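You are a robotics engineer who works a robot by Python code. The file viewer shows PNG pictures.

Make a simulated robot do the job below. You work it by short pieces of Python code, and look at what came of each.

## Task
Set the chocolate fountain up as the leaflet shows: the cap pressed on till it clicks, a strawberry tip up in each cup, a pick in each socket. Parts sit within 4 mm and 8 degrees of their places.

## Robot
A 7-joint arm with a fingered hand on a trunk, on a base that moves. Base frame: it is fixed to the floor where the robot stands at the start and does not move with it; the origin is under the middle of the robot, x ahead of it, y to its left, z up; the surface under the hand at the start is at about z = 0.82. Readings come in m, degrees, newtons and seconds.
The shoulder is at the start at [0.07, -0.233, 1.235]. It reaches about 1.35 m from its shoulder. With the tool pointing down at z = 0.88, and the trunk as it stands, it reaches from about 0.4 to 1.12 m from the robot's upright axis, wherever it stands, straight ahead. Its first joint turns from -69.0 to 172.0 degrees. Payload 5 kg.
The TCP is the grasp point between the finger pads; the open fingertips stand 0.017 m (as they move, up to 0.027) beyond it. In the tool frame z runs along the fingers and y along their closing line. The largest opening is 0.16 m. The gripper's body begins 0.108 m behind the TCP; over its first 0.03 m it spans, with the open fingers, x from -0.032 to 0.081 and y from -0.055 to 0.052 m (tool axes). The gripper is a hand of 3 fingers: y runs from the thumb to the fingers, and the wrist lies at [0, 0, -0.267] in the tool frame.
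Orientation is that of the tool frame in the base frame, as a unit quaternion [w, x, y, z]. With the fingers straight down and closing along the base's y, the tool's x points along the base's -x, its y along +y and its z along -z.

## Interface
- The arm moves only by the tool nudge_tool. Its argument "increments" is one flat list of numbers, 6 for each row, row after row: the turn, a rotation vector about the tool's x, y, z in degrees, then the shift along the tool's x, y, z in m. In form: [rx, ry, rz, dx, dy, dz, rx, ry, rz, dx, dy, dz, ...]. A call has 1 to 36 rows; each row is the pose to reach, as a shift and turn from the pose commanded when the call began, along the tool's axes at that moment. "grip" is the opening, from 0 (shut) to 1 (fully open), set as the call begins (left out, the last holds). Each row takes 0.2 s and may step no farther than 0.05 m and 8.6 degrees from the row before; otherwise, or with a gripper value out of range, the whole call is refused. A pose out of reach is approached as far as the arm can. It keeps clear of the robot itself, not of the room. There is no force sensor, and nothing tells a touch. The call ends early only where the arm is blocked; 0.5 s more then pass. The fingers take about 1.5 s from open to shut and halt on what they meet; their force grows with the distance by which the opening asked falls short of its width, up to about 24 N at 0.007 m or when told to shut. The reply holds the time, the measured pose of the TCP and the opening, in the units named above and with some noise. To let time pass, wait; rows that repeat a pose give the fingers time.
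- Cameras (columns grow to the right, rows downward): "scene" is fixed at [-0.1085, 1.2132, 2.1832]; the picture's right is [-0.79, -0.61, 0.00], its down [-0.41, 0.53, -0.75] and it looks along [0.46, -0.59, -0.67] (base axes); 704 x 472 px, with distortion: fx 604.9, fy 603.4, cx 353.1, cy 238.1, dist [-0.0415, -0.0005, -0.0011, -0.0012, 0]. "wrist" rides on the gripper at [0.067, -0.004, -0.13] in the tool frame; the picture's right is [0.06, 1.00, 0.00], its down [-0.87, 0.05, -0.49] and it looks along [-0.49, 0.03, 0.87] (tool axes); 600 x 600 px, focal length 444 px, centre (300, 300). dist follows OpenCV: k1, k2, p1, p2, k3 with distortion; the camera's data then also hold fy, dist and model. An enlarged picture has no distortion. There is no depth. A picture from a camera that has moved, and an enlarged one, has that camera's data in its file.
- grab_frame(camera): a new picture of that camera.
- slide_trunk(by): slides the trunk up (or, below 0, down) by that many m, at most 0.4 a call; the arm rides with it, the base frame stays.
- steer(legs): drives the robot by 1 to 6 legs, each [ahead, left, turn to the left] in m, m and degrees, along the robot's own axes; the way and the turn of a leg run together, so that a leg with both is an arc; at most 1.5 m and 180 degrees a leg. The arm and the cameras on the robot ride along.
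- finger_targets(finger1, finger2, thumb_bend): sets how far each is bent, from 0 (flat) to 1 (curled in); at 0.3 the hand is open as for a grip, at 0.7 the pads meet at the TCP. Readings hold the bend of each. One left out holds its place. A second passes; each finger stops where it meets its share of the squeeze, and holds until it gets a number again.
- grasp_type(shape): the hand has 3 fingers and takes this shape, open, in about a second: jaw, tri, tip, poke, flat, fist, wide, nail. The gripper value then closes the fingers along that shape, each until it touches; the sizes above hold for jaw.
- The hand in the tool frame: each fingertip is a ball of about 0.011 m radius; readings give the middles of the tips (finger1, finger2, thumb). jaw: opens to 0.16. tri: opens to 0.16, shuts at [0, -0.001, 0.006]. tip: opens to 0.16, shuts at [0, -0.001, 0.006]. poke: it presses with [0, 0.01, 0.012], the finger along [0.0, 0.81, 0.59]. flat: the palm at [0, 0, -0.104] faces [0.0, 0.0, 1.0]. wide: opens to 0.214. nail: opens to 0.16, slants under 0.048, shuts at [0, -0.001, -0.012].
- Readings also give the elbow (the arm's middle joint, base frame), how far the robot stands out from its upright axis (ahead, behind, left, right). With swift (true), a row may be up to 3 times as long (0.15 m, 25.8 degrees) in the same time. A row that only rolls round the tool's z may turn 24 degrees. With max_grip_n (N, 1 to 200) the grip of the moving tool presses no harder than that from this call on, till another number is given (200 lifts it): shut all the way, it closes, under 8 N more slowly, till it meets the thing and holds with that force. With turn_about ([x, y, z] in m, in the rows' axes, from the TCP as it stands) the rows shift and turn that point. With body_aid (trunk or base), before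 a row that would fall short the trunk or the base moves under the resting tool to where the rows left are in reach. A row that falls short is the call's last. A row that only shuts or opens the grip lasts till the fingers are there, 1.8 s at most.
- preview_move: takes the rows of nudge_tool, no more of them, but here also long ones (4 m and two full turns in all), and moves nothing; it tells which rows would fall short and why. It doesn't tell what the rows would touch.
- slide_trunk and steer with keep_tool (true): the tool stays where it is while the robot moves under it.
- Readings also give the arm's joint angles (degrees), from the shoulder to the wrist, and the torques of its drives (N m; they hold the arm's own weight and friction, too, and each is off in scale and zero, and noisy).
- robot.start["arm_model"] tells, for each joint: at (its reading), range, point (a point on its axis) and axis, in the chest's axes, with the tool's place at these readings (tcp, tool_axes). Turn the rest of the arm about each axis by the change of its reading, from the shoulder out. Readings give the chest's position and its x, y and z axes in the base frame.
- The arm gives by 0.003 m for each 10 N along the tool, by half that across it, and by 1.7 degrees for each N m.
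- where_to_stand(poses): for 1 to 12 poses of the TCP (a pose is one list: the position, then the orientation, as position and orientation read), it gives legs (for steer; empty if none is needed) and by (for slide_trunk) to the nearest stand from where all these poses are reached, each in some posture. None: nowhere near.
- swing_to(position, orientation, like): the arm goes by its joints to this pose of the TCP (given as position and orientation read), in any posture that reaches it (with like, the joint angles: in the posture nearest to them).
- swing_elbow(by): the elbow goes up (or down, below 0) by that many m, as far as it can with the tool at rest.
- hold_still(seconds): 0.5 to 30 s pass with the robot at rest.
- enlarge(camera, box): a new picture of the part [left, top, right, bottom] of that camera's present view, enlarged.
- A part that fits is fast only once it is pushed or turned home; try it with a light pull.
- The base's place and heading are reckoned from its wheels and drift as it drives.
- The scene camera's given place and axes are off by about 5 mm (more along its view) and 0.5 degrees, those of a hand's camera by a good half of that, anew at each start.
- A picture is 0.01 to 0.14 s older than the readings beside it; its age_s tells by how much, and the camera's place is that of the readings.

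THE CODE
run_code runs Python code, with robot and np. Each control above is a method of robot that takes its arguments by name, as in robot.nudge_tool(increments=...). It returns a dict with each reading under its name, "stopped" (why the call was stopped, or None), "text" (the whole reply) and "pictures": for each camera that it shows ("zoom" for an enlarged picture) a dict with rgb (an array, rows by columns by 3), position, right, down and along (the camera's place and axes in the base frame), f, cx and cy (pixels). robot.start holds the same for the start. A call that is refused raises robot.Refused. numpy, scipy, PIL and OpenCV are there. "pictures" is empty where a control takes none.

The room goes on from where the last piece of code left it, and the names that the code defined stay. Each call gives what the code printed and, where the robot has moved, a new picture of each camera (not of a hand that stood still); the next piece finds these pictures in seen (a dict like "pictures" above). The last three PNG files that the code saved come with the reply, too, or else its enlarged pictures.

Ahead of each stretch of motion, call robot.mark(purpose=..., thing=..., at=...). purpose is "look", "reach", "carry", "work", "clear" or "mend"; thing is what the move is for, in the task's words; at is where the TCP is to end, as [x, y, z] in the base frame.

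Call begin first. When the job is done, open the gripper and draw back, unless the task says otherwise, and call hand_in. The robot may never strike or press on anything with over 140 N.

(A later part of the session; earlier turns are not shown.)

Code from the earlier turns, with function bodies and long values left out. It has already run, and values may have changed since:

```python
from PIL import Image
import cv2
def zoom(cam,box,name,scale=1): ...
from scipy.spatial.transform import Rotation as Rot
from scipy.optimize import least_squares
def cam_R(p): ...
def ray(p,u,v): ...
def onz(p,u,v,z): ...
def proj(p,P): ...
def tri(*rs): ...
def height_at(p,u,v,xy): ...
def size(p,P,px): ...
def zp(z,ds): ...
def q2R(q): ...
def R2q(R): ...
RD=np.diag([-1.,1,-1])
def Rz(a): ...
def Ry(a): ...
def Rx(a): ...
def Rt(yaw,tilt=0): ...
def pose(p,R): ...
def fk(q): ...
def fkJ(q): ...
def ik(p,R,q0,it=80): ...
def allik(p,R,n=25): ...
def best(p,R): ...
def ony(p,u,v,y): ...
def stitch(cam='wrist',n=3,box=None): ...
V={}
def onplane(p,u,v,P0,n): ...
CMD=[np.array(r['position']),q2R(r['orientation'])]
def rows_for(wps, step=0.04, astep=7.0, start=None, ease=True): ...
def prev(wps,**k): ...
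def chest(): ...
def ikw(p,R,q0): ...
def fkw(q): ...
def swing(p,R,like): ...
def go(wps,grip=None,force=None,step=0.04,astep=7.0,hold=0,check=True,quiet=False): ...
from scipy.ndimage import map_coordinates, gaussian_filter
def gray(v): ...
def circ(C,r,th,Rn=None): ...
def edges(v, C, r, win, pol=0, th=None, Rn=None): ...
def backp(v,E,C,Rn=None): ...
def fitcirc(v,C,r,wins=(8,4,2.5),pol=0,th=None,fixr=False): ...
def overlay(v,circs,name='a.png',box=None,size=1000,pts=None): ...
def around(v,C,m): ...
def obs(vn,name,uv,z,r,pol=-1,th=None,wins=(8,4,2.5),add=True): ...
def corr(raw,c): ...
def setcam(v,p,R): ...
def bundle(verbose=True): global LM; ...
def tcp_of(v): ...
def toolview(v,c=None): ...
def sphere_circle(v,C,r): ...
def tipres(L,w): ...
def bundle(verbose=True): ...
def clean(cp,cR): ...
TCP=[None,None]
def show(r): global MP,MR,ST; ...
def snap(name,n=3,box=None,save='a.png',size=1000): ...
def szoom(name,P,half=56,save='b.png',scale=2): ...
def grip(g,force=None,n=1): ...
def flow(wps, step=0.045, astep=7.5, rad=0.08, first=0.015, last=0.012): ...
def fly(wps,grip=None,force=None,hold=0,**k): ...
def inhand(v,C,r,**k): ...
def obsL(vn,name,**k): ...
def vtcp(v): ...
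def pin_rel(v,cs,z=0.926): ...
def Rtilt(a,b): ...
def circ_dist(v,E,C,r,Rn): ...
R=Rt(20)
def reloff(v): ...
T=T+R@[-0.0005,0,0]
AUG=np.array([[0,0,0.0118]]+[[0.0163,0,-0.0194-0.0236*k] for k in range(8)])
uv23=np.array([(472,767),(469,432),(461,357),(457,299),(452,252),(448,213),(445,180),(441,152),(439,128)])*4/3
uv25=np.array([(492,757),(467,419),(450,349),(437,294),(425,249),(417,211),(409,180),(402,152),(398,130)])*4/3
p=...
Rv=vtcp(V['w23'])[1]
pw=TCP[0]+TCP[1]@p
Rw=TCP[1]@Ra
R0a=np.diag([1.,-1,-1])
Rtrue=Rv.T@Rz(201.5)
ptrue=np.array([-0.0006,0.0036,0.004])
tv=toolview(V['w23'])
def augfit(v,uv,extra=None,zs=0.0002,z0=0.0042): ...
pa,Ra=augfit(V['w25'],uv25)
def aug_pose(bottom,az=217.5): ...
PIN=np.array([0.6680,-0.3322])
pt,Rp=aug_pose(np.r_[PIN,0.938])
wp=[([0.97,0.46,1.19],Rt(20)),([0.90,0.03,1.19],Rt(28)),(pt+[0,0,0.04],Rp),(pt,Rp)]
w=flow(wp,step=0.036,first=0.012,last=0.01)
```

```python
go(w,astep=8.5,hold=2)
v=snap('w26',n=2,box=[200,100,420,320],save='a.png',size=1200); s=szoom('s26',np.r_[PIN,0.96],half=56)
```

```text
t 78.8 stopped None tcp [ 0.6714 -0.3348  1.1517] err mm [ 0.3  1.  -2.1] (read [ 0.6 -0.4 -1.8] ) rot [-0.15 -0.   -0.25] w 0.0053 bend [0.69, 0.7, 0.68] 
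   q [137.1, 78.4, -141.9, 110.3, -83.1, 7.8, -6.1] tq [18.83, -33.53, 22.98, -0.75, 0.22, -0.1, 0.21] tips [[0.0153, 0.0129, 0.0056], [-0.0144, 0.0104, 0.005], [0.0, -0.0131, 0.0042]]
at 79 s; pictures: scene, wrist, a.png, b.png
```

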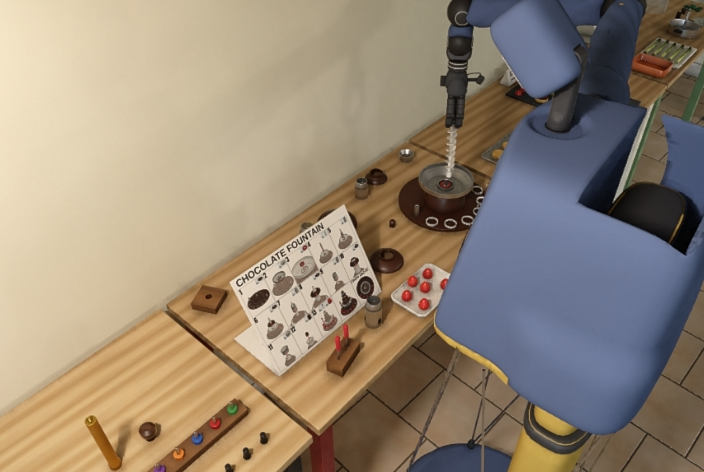

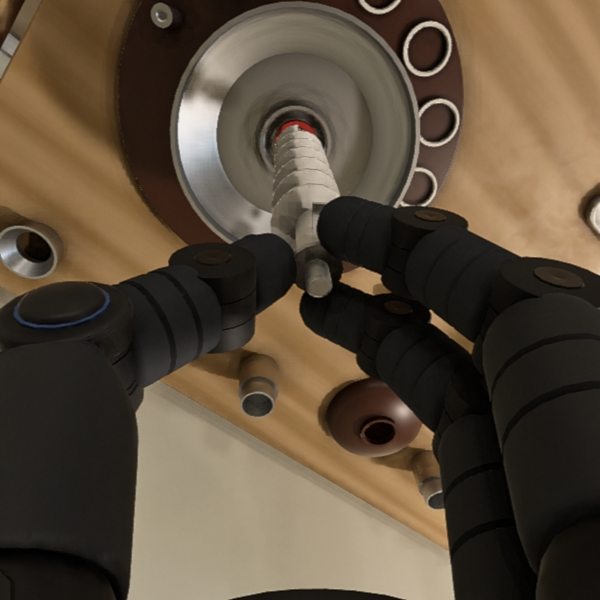

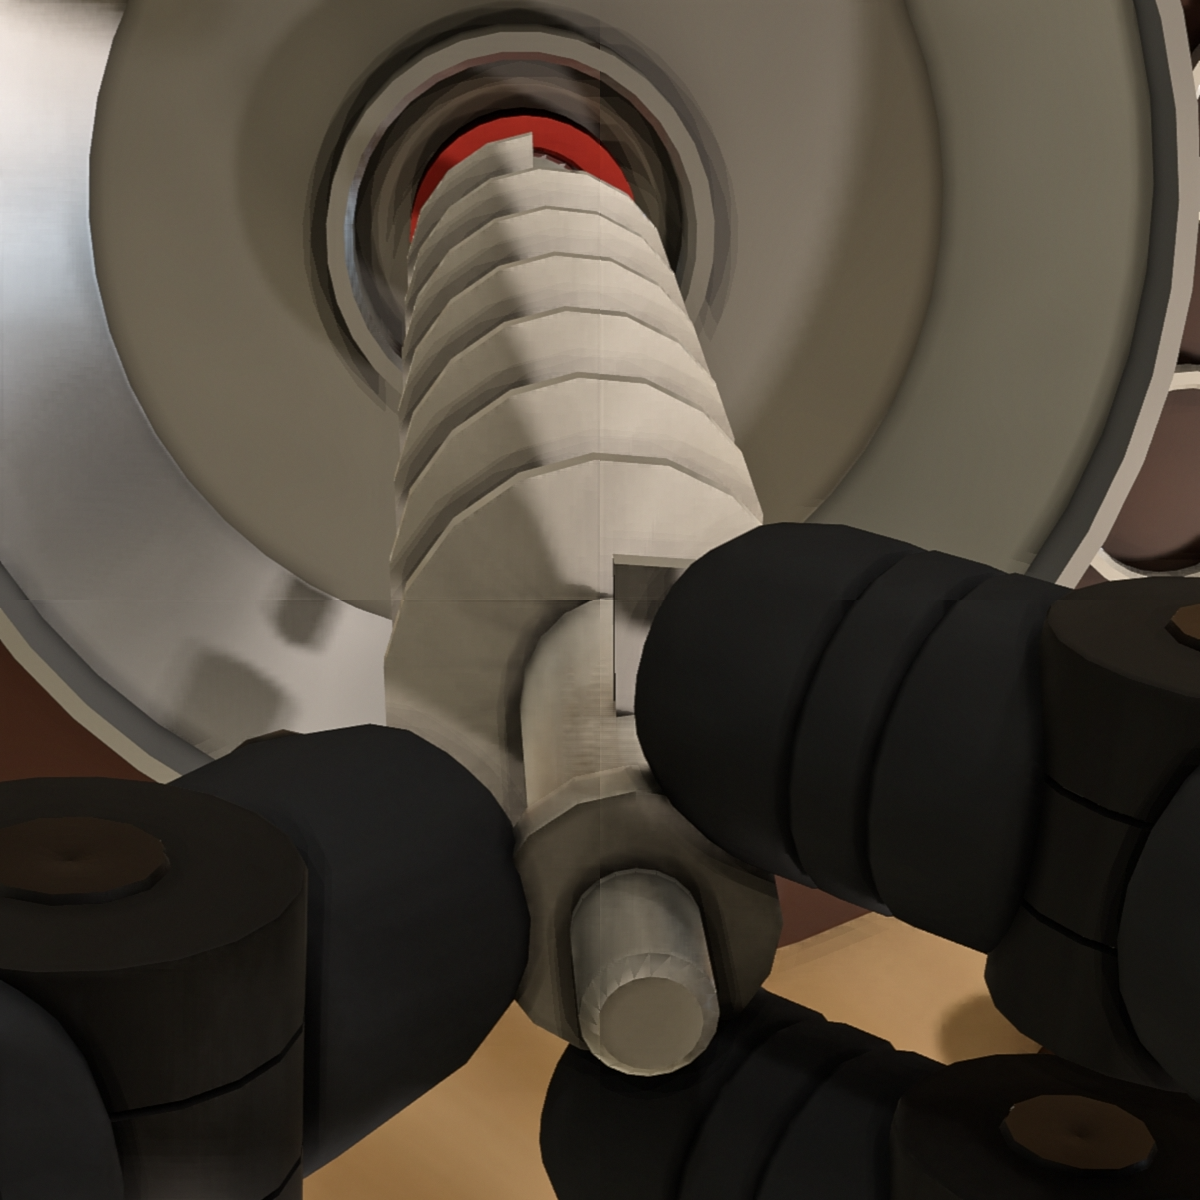

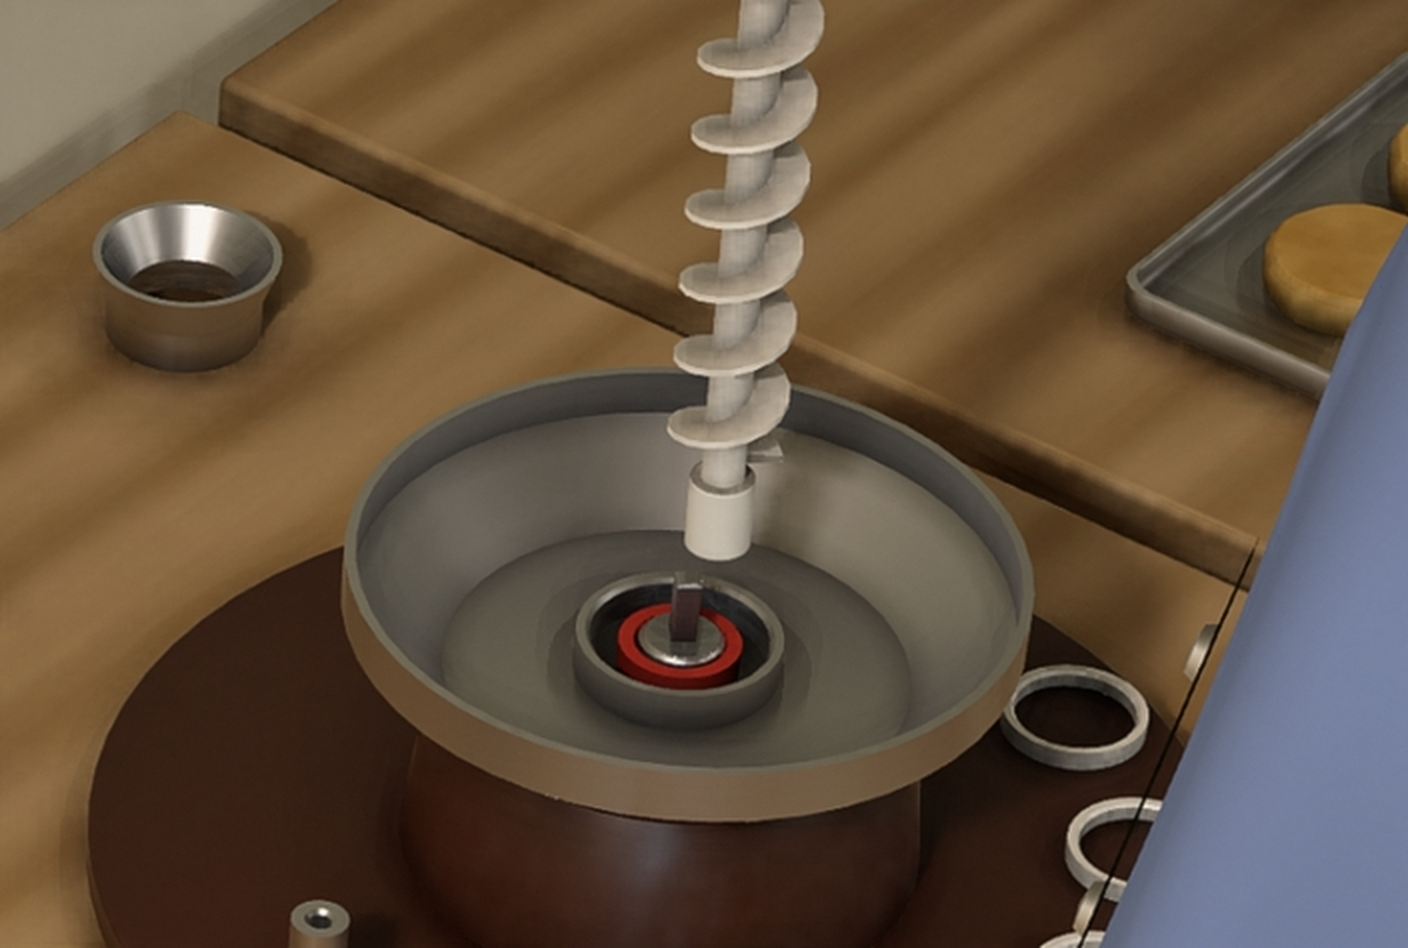

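```python
nan=np.nan
uv26=[(652,1022),(613,555),(595,454),(578,373),(565,308),(554,253),(545,207),(538,167),(532,132)]
pa,Ra=augfit(V['w26'],uv26)
def locate(v,zc=0.906):
    f=fitcirc(v,[0.668,-0.332,zc],0.029,wins=(12,6,3),pol=-1,th=np.radians(np.arange(130,300,3.)),fixr=True); print('collar',f['C'],f['n'],f['rms'])
    g=fitcirc(v,[f['C'][0],f['C'][1],0.9038],0.0172,wins=(6,3),th=np.radians(np.arange(165,265,3.)),fixr=True); print('ring',g['C'],g['n']); return f['C'],g['C']
c1,c2=locate(V['w26'])
tp,tR=vtcp(V['w26']); pw=tp+tR@pa; Rw=tR@Ra; bw=pw+Rw@[0,0,-0.212]; print('top',pw,'bottom',bw,'axis',Rw[:,2],'az',np.degrees(np.arctan2(Rw[1,0],Rw[0,0])))
s=V['s26']; pin_s=height_at(s,687.5/2,580/2,LM['collar2'][:2]); print('pin in scene',pin_s,onz(s,687.5/2,580/2,0.9255))
overlay(s,[(bw,0.009),(pw+Rw@[0,0,-0.190],0.009)],'a.png',box=around(s,bw,0.045),size=900,pts=pw+AUG@Rw.T);
```

```text
aug [0.0002 0.0045 0.0039] [ 2.12  1.06 -4.99] res [-0.2 -4.1  0.5  4.1 -1.6  1.2  0.7  0.5  0.5 -0.4  0.6 -0.4  0.8 -0.9 -0.7 -0.5 -0.8  0.1 -1.6] bottom [ 0.0038 -0.0035  0.2157]
collar [ 0.6693 -0.3302  0.906 ] 57 0.34019574408242753
ring [ 0.6686 -0.3299  0.9038] 34
top [ 0.6686 -0.3311  1.148 ] bottom [ 0.6633 -0.3344  0.9361] axis [0.0248 0.0154 0.9996] az -140.91734050529178
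pin in scene [ 0.6684 -0.3321  0.9241] [ 0.6675 -0.3304  0.9255]
at 79 s; pictures: a.png
```

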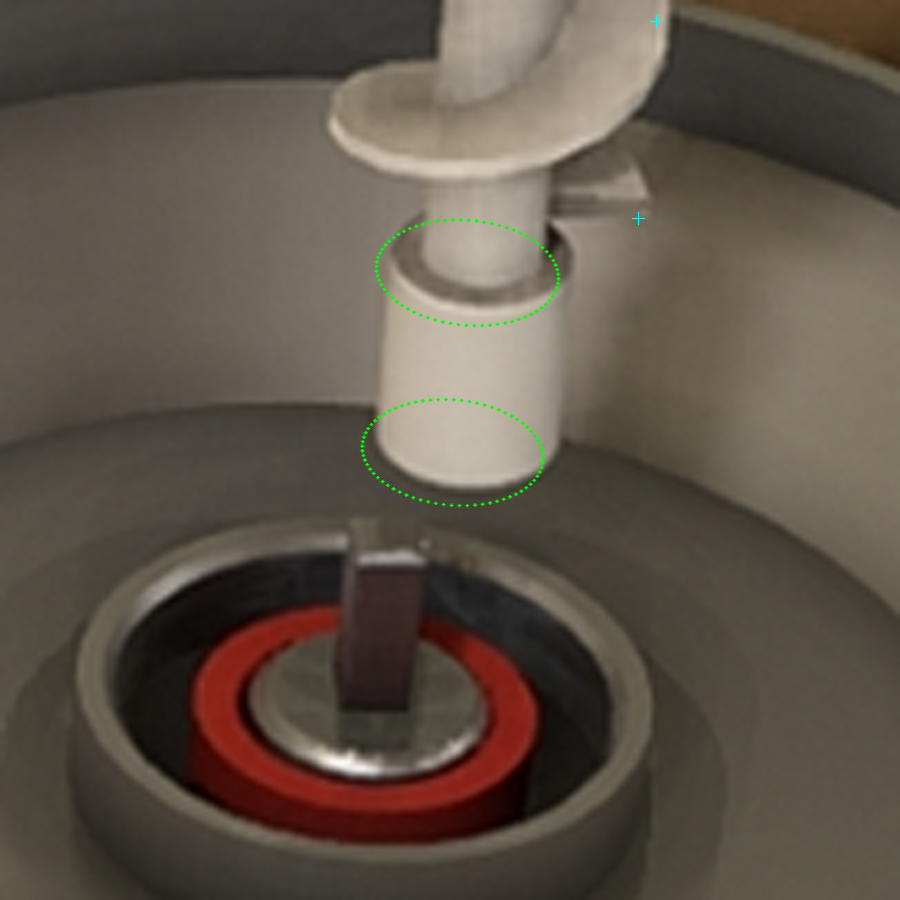

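```python
def aug_correct(v,pa,Ra,tgt_xy,zb,az=217.5,level=1.0):
    # new commanded pose so that the auger is upright with its bottom at tgt (all in the frame of view v)
    tp,tR=vtcp(v); Rw=tR@Ra; bw=tp+tR@(pa+Ra@[0,0,-0.212])
    dR=Rot.from_matrix(Rz(az)@Rw.T).as_rotvec()*[level,level,1]; dR=Rot.from_rotvec(dR).as_matrix()
    tR2=dR@tR; tp2=np.r_[tgt_xy,zb]-tR2@(pa+Ra@[0,0,-0.212])
    return v['cmd'][0]+(tp2-tp),dR@v['cmd'][1]
tg=(c1[:2]+c2[:2])/2
pt,Rp=aug_correct(V['w26'],pa,Ra,tg,0.9295); print(pt-CMD[0])
go([(pt,Rp,0.003)],astep=0.6,hold=1)
v=snap('w27',n=2,box=[200,100,420,320],save='a.png',size=1200); s=szoom('s27',np.r_[PIN,0.96],half=56,save=None)
overlay(s,[],'b.png',box=around(s,np.r_[PIN,0.93],0.045),size=900,pts=[np.r_[LM['collar2'][:2],z] for z in (0.906,0.9255,0.94,0.96)]);
```

```text
[ 0.0002  0.001  -0.0065]
t 80.1 stopped None tcp [ 0.6704 -0.3347  1.1469] err mm [-0.8  0.2 -0.4] (read [-1.   1.  -0.7] ) rot [0.1  0.33 0.24] w 0.0052 bend [0.69, 0.7, 0.68] 
   q [132.2, 80.7, -136.0, 110.5, -83.4, 6.6, -5.7] tq [17.15, -31.58, 22.61, -0.69, 0.45, -0.09, 0.14] tips [[0.0153, 0.0129, 0.0056], [-0.0144, 0.0104, 0.005], [0.0, -0.0131, 0.0042]]
at 80 s; pictures: scene, wrist, a.png, b.png
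```

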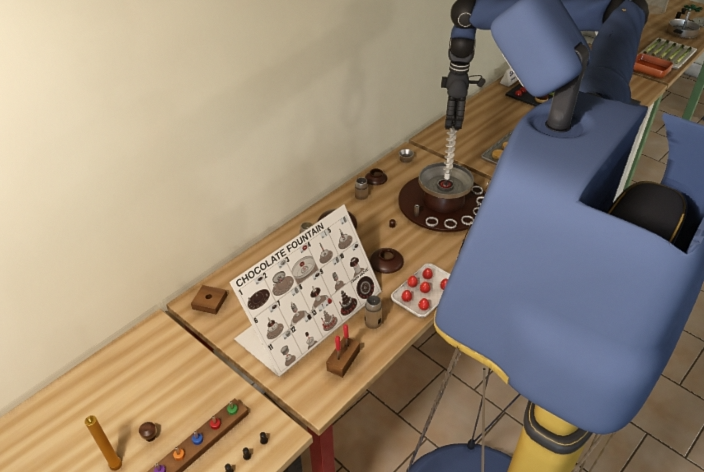

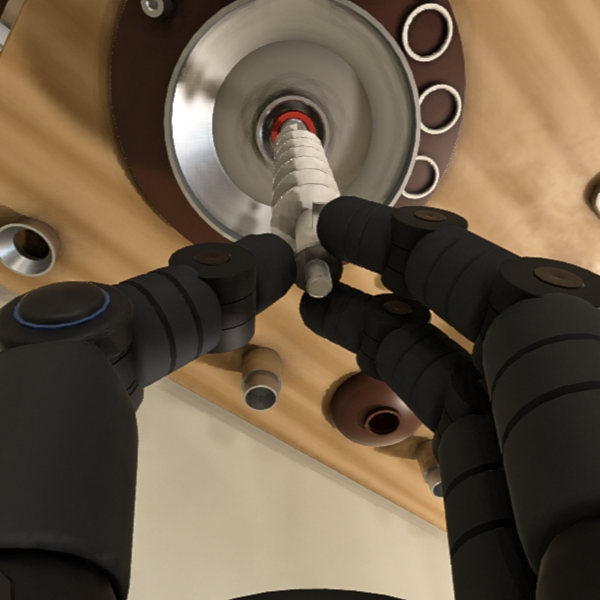

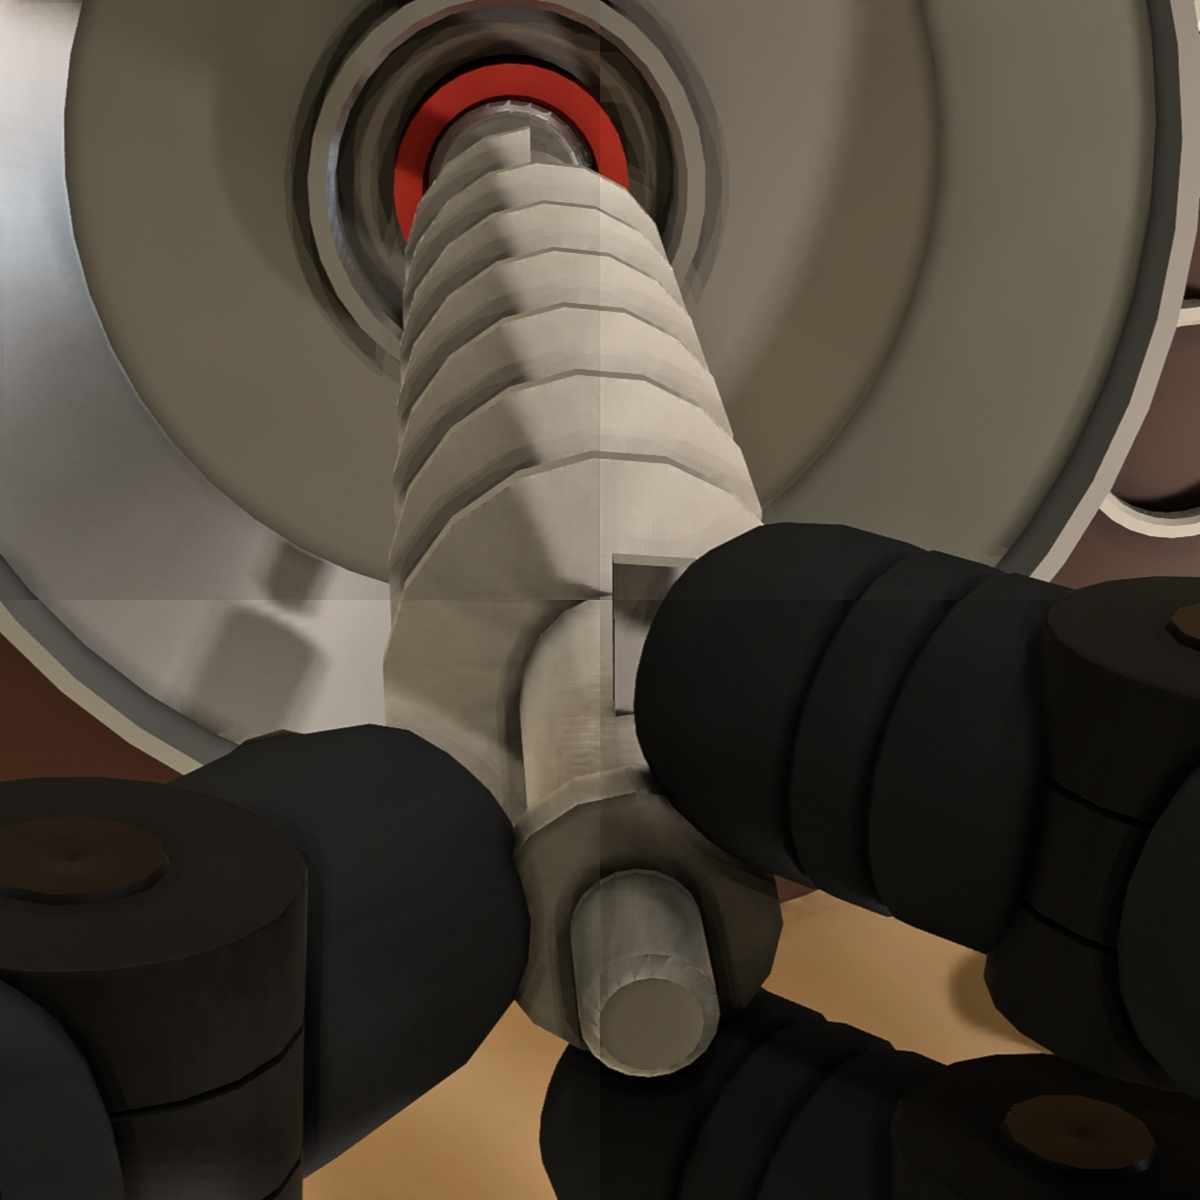

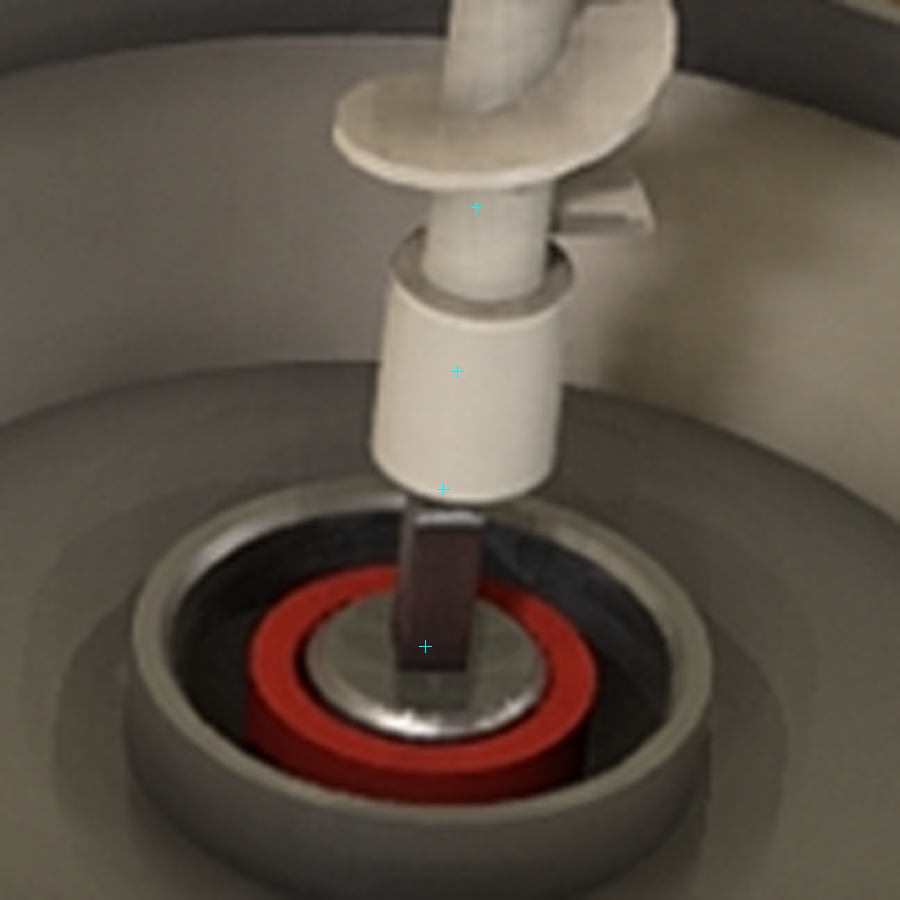

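```python
uv27=[(652,1023),(612,553),(594,451),(577,369),(564,303),(552,248),(543,201),(535,162),(529,128)]
pa,Ra=augfit(V['w27'],uv27)
c1,c2=locate(V['w27'])
tp,tR=vtcp(V['w27']); pw=tp+tR@pa; Rw=tR@Ra; bw=pw+Rw@[0,0,-0.212]; print('top',pw,'bottom',bw,'axis',Rw[:,2],'az',np.degrees(np.arctan2(Rw[1,0],Rw[0,0])))
d=c2[:2]-bw[:2]; print(d,'along scene-left',d@[0.79,0.61],'tool y',d@tR[:2,1])
```

```text
aug [0.0003 0.0044 0.0038] [ 2.23  1.24 -4.91] res [-0.2 -4.9  0.9  4.3 -1.6  1.4  0.5  0.9  0.   0.3  0.6 -0.2  0.7 -0.2 -0.4 -0.8 -0.5 -1.1 -2. ] bottom [ 0.0045 -0.004   0.2156]
collar [ 0.6682 -0.3316  0.906 ] 38 0.33927603018604924
ring [ 0.6676 -0.3312  0.9038] 34
top [ 0.6677 -0.331   1.1433] bottom [ 0.6662 -0.3308  0.9313] axis [ 0.0072 -0.0008  1.    ] az -142.09476483161237
[ 0.0014 -0.0005] along scene-left 0.0008195422317879582 tool y -0.0011590962577942665
at 80 s; pictures: none, as the robot has not moved
```

```python
dd=np.linalg.solve(np.array([[0.79,0.61],tR[:2,1]]),[0.0012,-0.0010]); print(dd)
go([(CMD[0]+np.r_[dd,-0.0045],CMD[1],0.003)],hold=1)
def augcheck(n):
    v=snap('w'+n,n=2,box=[200,80,420,300],save=None); s=szoom('s'+n,np.r_[PIN,0.96],half=56,save=None)
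    a=overlay(v,[],None,box=[250,0,850,600],size=900)
    b=overlay(s,[],None,box=around(s,np.r_[PIN,0.93],0.045),size=900,pts=[np.r_[LM['collar2'][:2],z] for z in (0.906,0.9255,0.94,0.96)])
    Image.fromarray(np.hstack([a,cv2.resize(b,(900,900))])).save('a.png')
augcheck('28')
```

```text
[ 0.0016 -0.0001]
t 80.8 stopped None tcp [ 0.6729 -0.3342  1.1435] err mm [0.  0.8 0.7] (read [-0.6  1.3 -0.7] ) rot [0.05 0.33 0.1 ] w 0.0052 bend [0.69, 0.7, 0.68] 
   q [131.7, 80.5, -136.1, 110.3, -82.8, 6.4, -5.6] tq [17.56, -30.64, 22.9, -0.25, 0.44, -0.27, 0.24] tips [[0.0153, 0.0129, 0.0056], [-0.0144, 0.0104, 0.005], [0.0, -0.0131, 0.0042]]
at 81 s; pictures: scene, wrist, a.png
```

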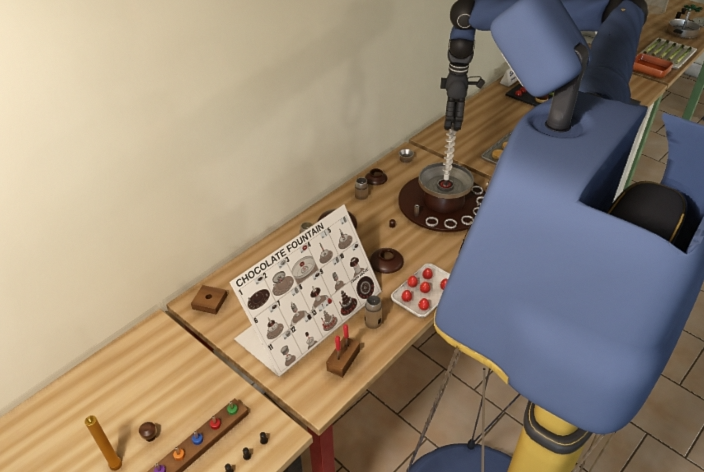

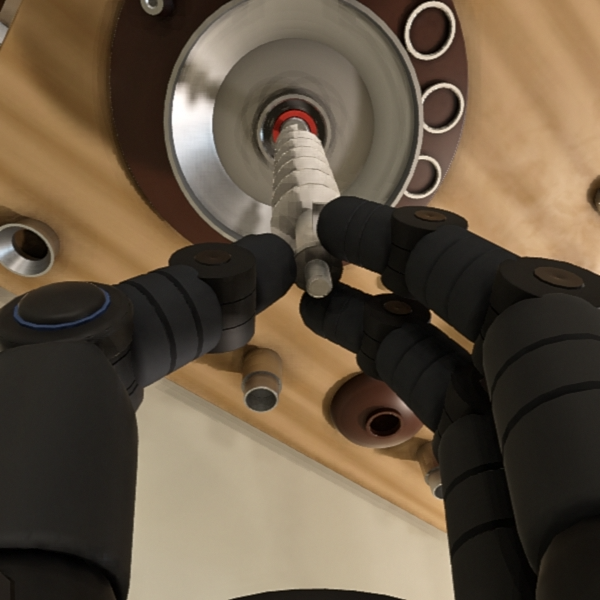

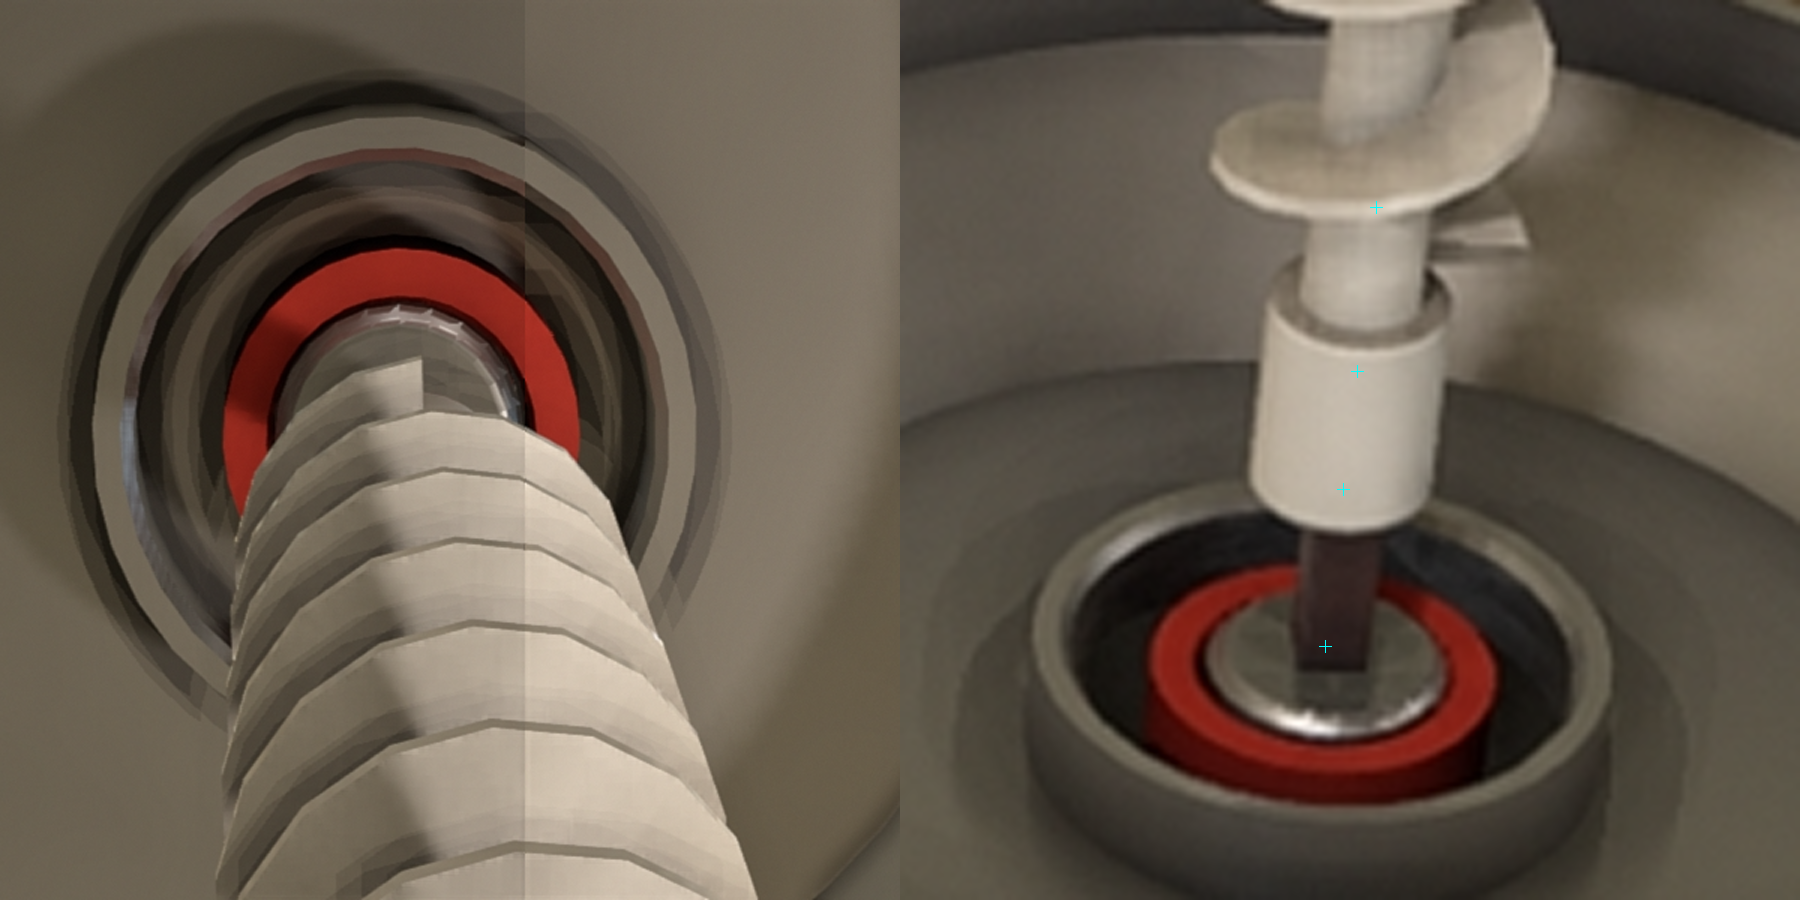

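```python
go([(CMD[0]+[-0.0002,-0.0002,-0.006],CMD[1],0.002)],hold=1)
augcheck('29')
```

```text
t 81.9 stopped None tcp [ 0.6715 -0.3333  1.1389] err mm [-1.2  1.9  2.1] (read [0.5 2.  3.1] ) rot [0.07 0.22 0.16] w 0.0055 bend [0.69, 0.7, 0.68] 
   q [131.2, 80.5, -136.0, 110.2, -82.4, 6.3, -5.8] tq [13.17, -28.55, 18.56, -0.16, 0.43, -0.2, 0.15] tips [[0.0144, 0.0139, 0.0047], [-0.0144, 0.0104, 0.005], [0.0, -0.0131, 0.0042]]
at 82 s; pictures: scene, wrist, a.png
```

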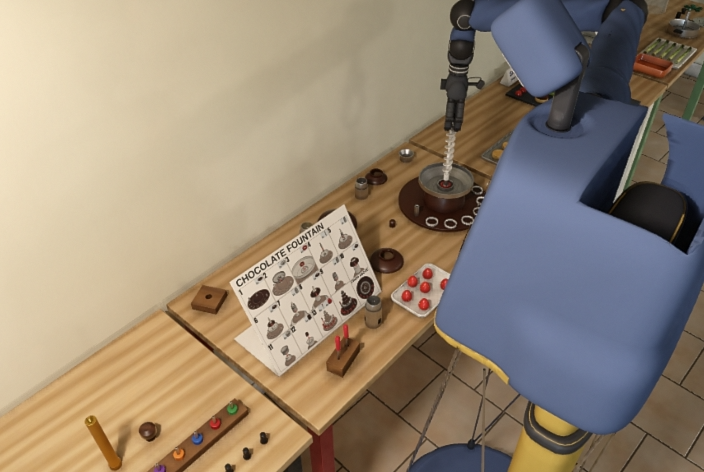

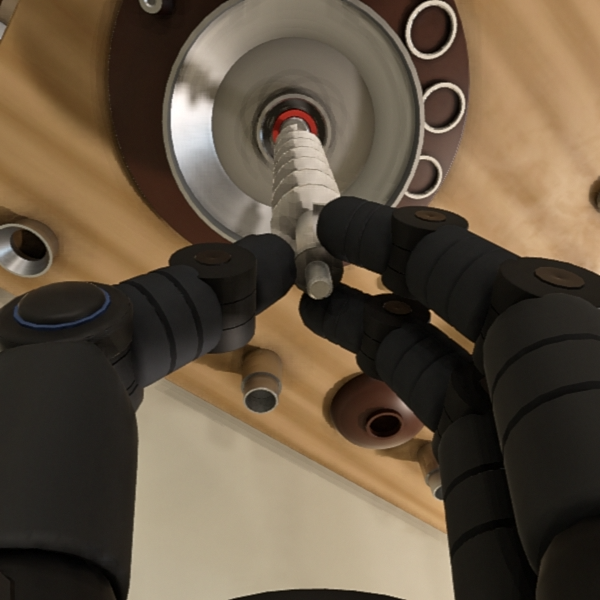

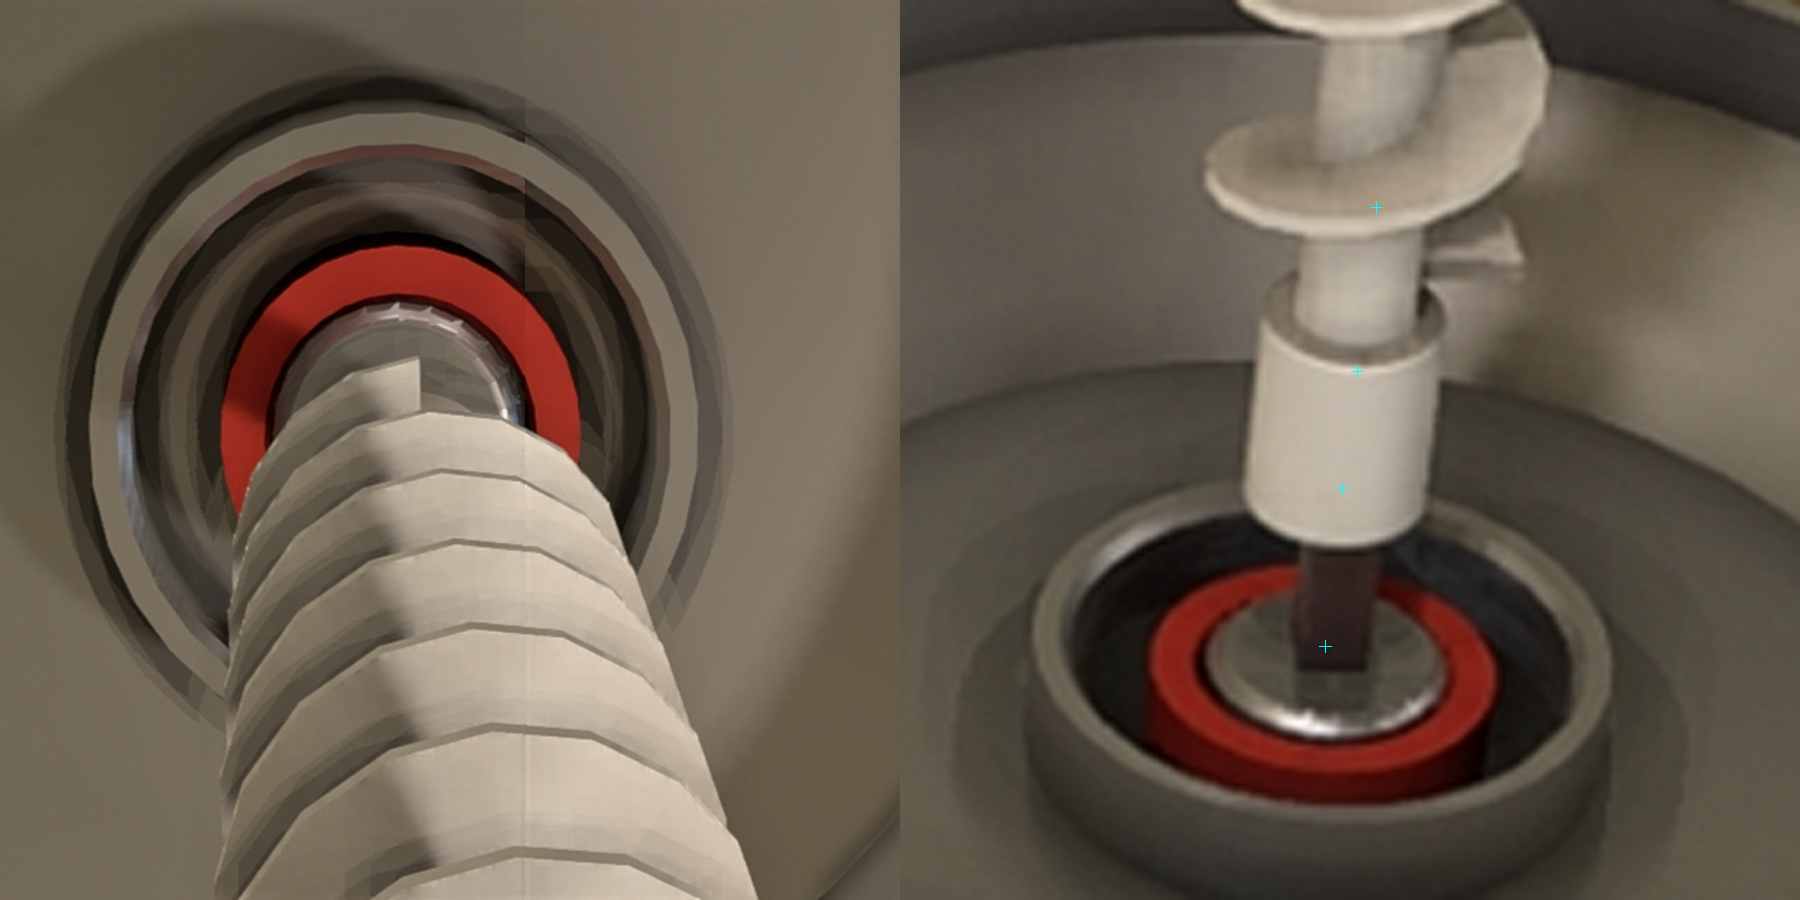

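```python
def hubfit(s,z0):
    # hub's lower rim (near half) and side edges in the scene view
    best=None
    for dz in (-0.002,0,0.002):
        f=fitcirc(s,np.r_[LM['collar2'][:2],z0+dz],0.009,wins=(4,2.5,2),pol=-1,th=np.radians(np.arange(35,205,5.)),fixr=True)
        if best is None or f['n']>best['n']: best=f
    return best
s=V['s29']; o,dv=ray(s,352,237); ax=np.r_[LM['collar2'][:2],0.925]; dv=(ax-o); dv[2]=0; dv/=np.linalg.norm(dv); rt=np.array([dv[1],-dv[0],0]); print(dv,rt)
for n,z0 in (('s27',0.9305),('s28',0.927),('s29',0.925)):
    f=hubfit(V[n],z0); P=height_at(V[n],*proj(V[n],[f['C']])[0],ax[:2]); print(n,f['n'],round(f['rms'],2),'right mm',round((P-ax)@rt*1e3,2),'z',P[2])
# the pin's own edges in the scene picture
for n in ('s26','s27'):
    s=V[n]; g=gray(s).mean(2)
    for z in (0.912,0.916):
        t=np.arange(-0.008,0.008,0.0001); a=proj(s,np.r_[ax[:2],z]+t[:,None]*rt); I=map_coordinates(gray(s)[...,0],[a[:,1]-.5,a[:,0]-.5],order=1)
    fb=fitcirc(s,np.r_[ax[:2],0.9052],0.0118,wins=(2,1.5),pol=-1,th=np.radians(np.arange(10,230,5.))); P=height_at(s,*proj(s,[fb['C']])[0],ax[:2]); print('boss right',round((P-ax)@rt*1e3,2),P[2],fb['r'],fb['n'])
    fb=fitcirc(s,np.r_[ax[:2],0.9038],0.0172,wins=(2,1.5),pol=0); P=height_at(s,*proj(s,[fb['C']])[0],ax[:2]); print('ring right',round((P-ax)@rt*1e3,2),P[2],fb['r'],fb['n'])
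v=V['w29']; overlay(v,[],'a.png',size=1200)
s=V['s26']; overlay(s,[],'b.png',box=around(s,np.r_[PIN,0.915],0.02),size=900,pts=[np.r_[ax[:2],z] for z in (0.9055,0.9245)]);
```

```text
[ 0.4536 -0.8912  0.    ] [-0.8912 -0.4536  0.    ]
s27 34 0.19 right mm 1.53 z 0.9304964931908983
s28 34 0.18 right mm -0.37 z 0.926631863530448
s29 34 0.13 right mm -0.79 z 0.924718426619318
boss right 0.43 0.9034191495893726 0.011751257493132723 44
ring right 0.13 0.9030155917253817 0.017275403108011476 84
boss right 0.44 0.903445551867023 0.011754587691841041 44
ring right 0.12 0.9030187512160122 0.017265175858864543 84
at 82 s; pictures: a.png, b.png
```

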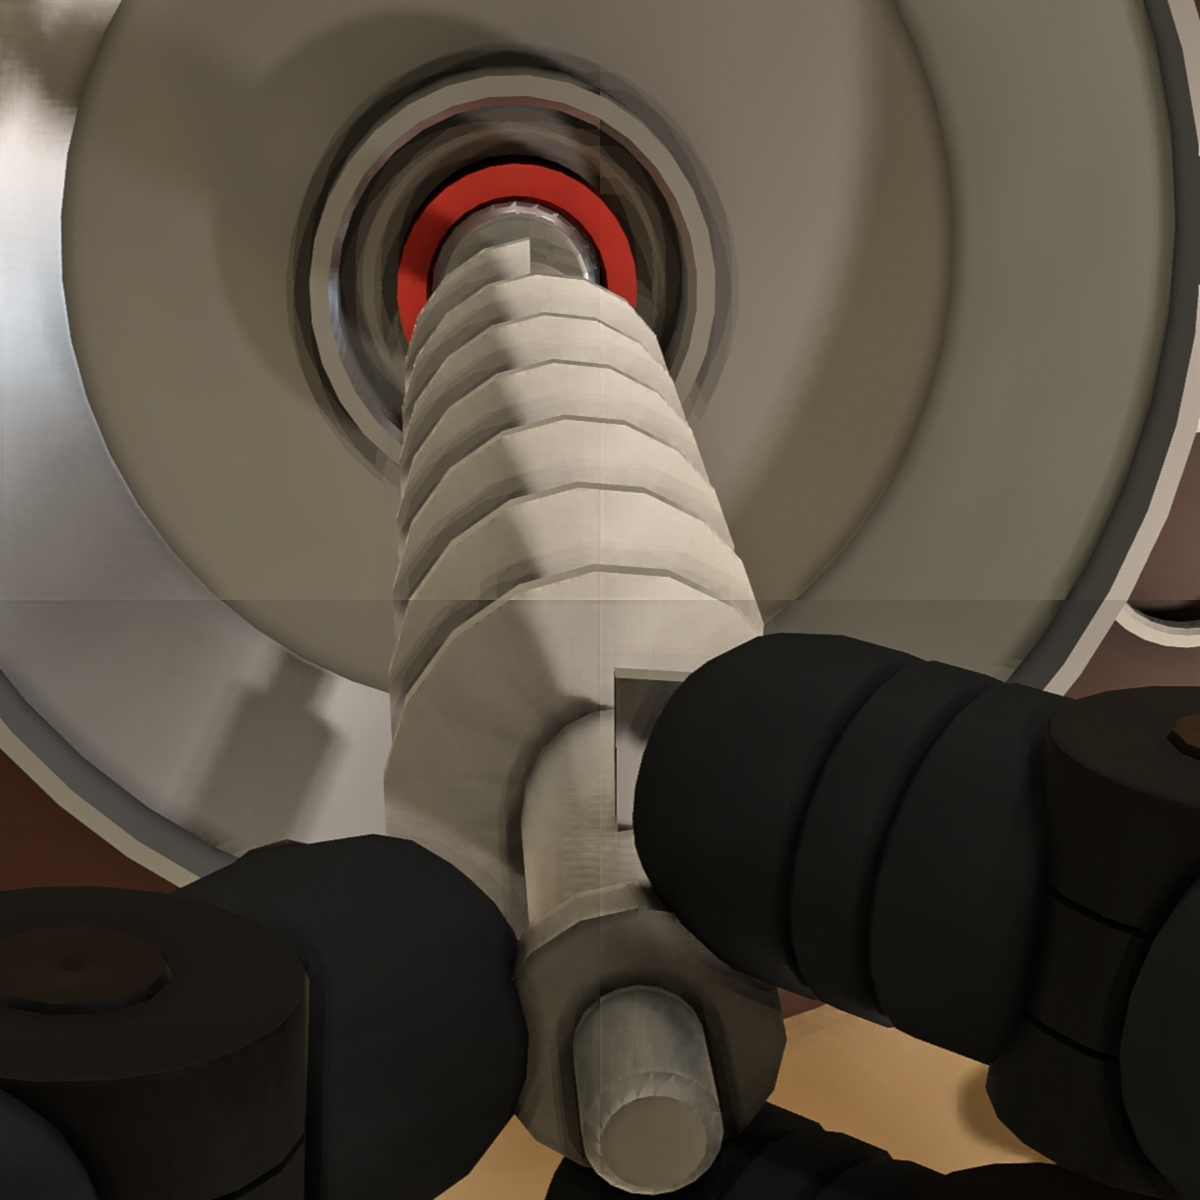

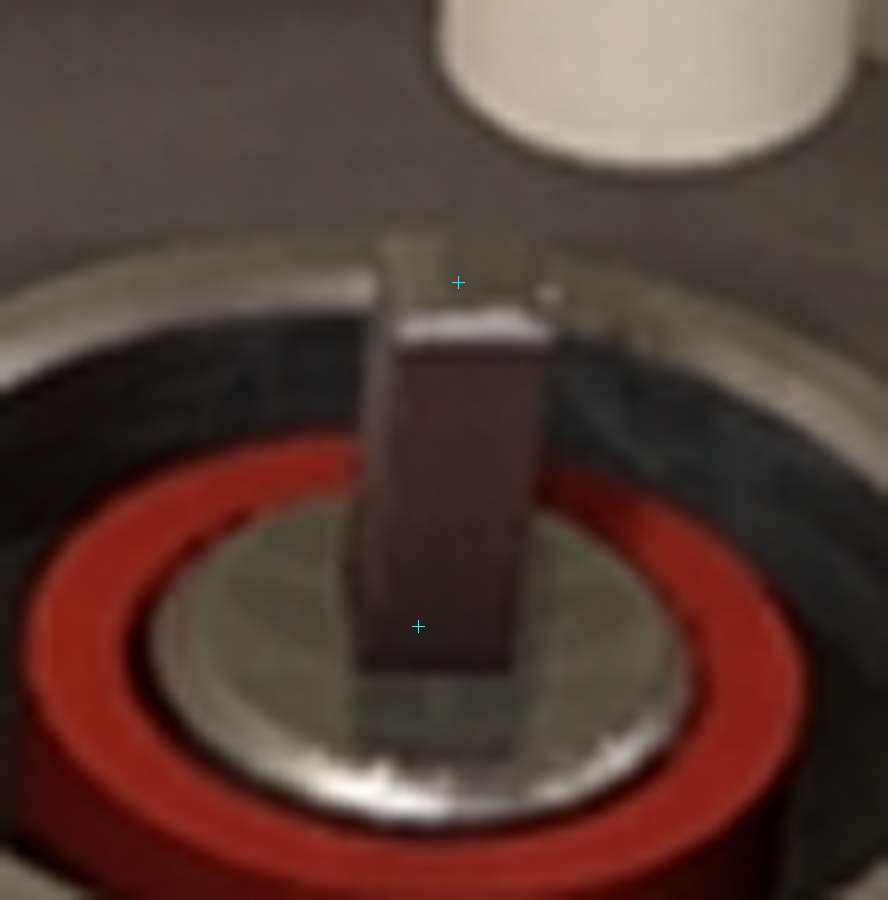

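```python
uv29=[(657,1141),(615,668),(595,565),(578,482),(564,416),(553,360),(543,313),(536,274),(529,238)]
pa,Ra=augfit(V['w29'],uv29,z0=0.003,zs=0.0005)
v=V['w29']; c1,c2=locate(v)
fb=fitcirc(v,np.r_[c2[:2],0.9045],0.0118,wins=(4,3),pol=-1,th=np.radians(np.arange(130,310,4.)),fixr=True); print('boss',fb['C'],fb['n'])
tp,tR=vtcp(v); pw=tp+tR@pa; Rw=tR@Ra; bw=pw+Rw@[0,0,-0.212]; print('top',pw,'bottom',bw,'axis',Rw[:,2],'az',np.degrees(np.arctan2(Rw[1,0],Rw[0,0])))
d=fb['C'][:2]-bw[:2]; print(d,'scene right',d@rt[:2],'tool y',d@tR[:2,1])
```

```text
aug [0.0008 0.0046 0.0014] [ 2.25  1.09 -5.23] res [-0.1 -3.1  0.3  3.4 -1.2  0.5  0.6  0.4  0.6 -0.4  0.3 -0.2  0.9 -0.3 -0.9 -0.8 -0.5  0.3 -3.1] bottom [ 0.0045 -0.0039  0.2132]
collar [ 0.6677 -0.3313  0.906 ] 57 0.41827172721394035
ring [ 0.667  -0.3309  0.9038] 34
boss [ 0.6669 -0.3308  0.9045] 25
top [ 0.6683 -0.3298  1.1376] bottom [ 0.6677 -0.3295  0.9257] axis [ 0.0027 -0.0015  1.    ] az -141.8537101363233
[-0.0008 -0.0013] scene right 0.0013489773360191083 tool y -0.0006426681018287895
at 82 s; pictures: none, as the robot has not moved
```

```python
robot.mark(purpose='work',thing='auger',at=[0.672,-0.335,1.12])
p=CMD[0].copy()
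go([(p+[0,0,0.0048],CMD[1],0.005),(p+[-0.0004,-0.0007,0.0048],CMD[1])],hold=1)
def hubstate(n,z0):
    f=hubfit(V['s'+n],z0); P=height_at(V['s'+n],*proj(V['s'+n],[f['C']])[0],ax[:2]); print(n,f['n'],round(f['rms'],2),'right of pin mm',round((P-ax)@rt*1e3-0.3,2),'z',round(P[2],4))
    v=V['w'+n]; c=fitcirc(v,[0.667,-0.331,0.9038],0.0172,wins=(14,6,3),th=np.radians(np.arange(150,280,3.)),fixr=True)
    # lower end of the flight, relative to the ring, across the picture
    a=proj(v,[c['C']])[0]; print('ring px',a,c['n']); return a
augcheck('30'); hubstate('30',0.926); hubstate('29',0.925);
```

```text
t 82.7 stopped None tcp [ 0.6713 -0.3354  1.1412] err mm [-1.   0.5 -0.4] (read [-0.4  0.8 -0.6] ) rot [0.05 0.25 0.19] w 0.0058 bend [0.69, 0.7, 0.68] 
   q [131.4, 80.7, -135.8, 110.3, -82.8, 6.3, -5.8] tq [18.05, -31.41, 22.98, -0.12, 0.33, -0.26, 0.23] tips [[0.0144, 0.0139, 0.0047], [-0.0144, 0.0104, 0.005], [0.0, -0.0131, 0.0042]]
30 34 0.12 right of pin mm 0.99 z 0.925
ring px [520.8275 301.6529] 44
29 34 0.13 right of pin mm -1.09 z 0.9247
ring px [517.2716 293.477 ] 44
at 83 s; pictures: scene, wrist, a.png
```

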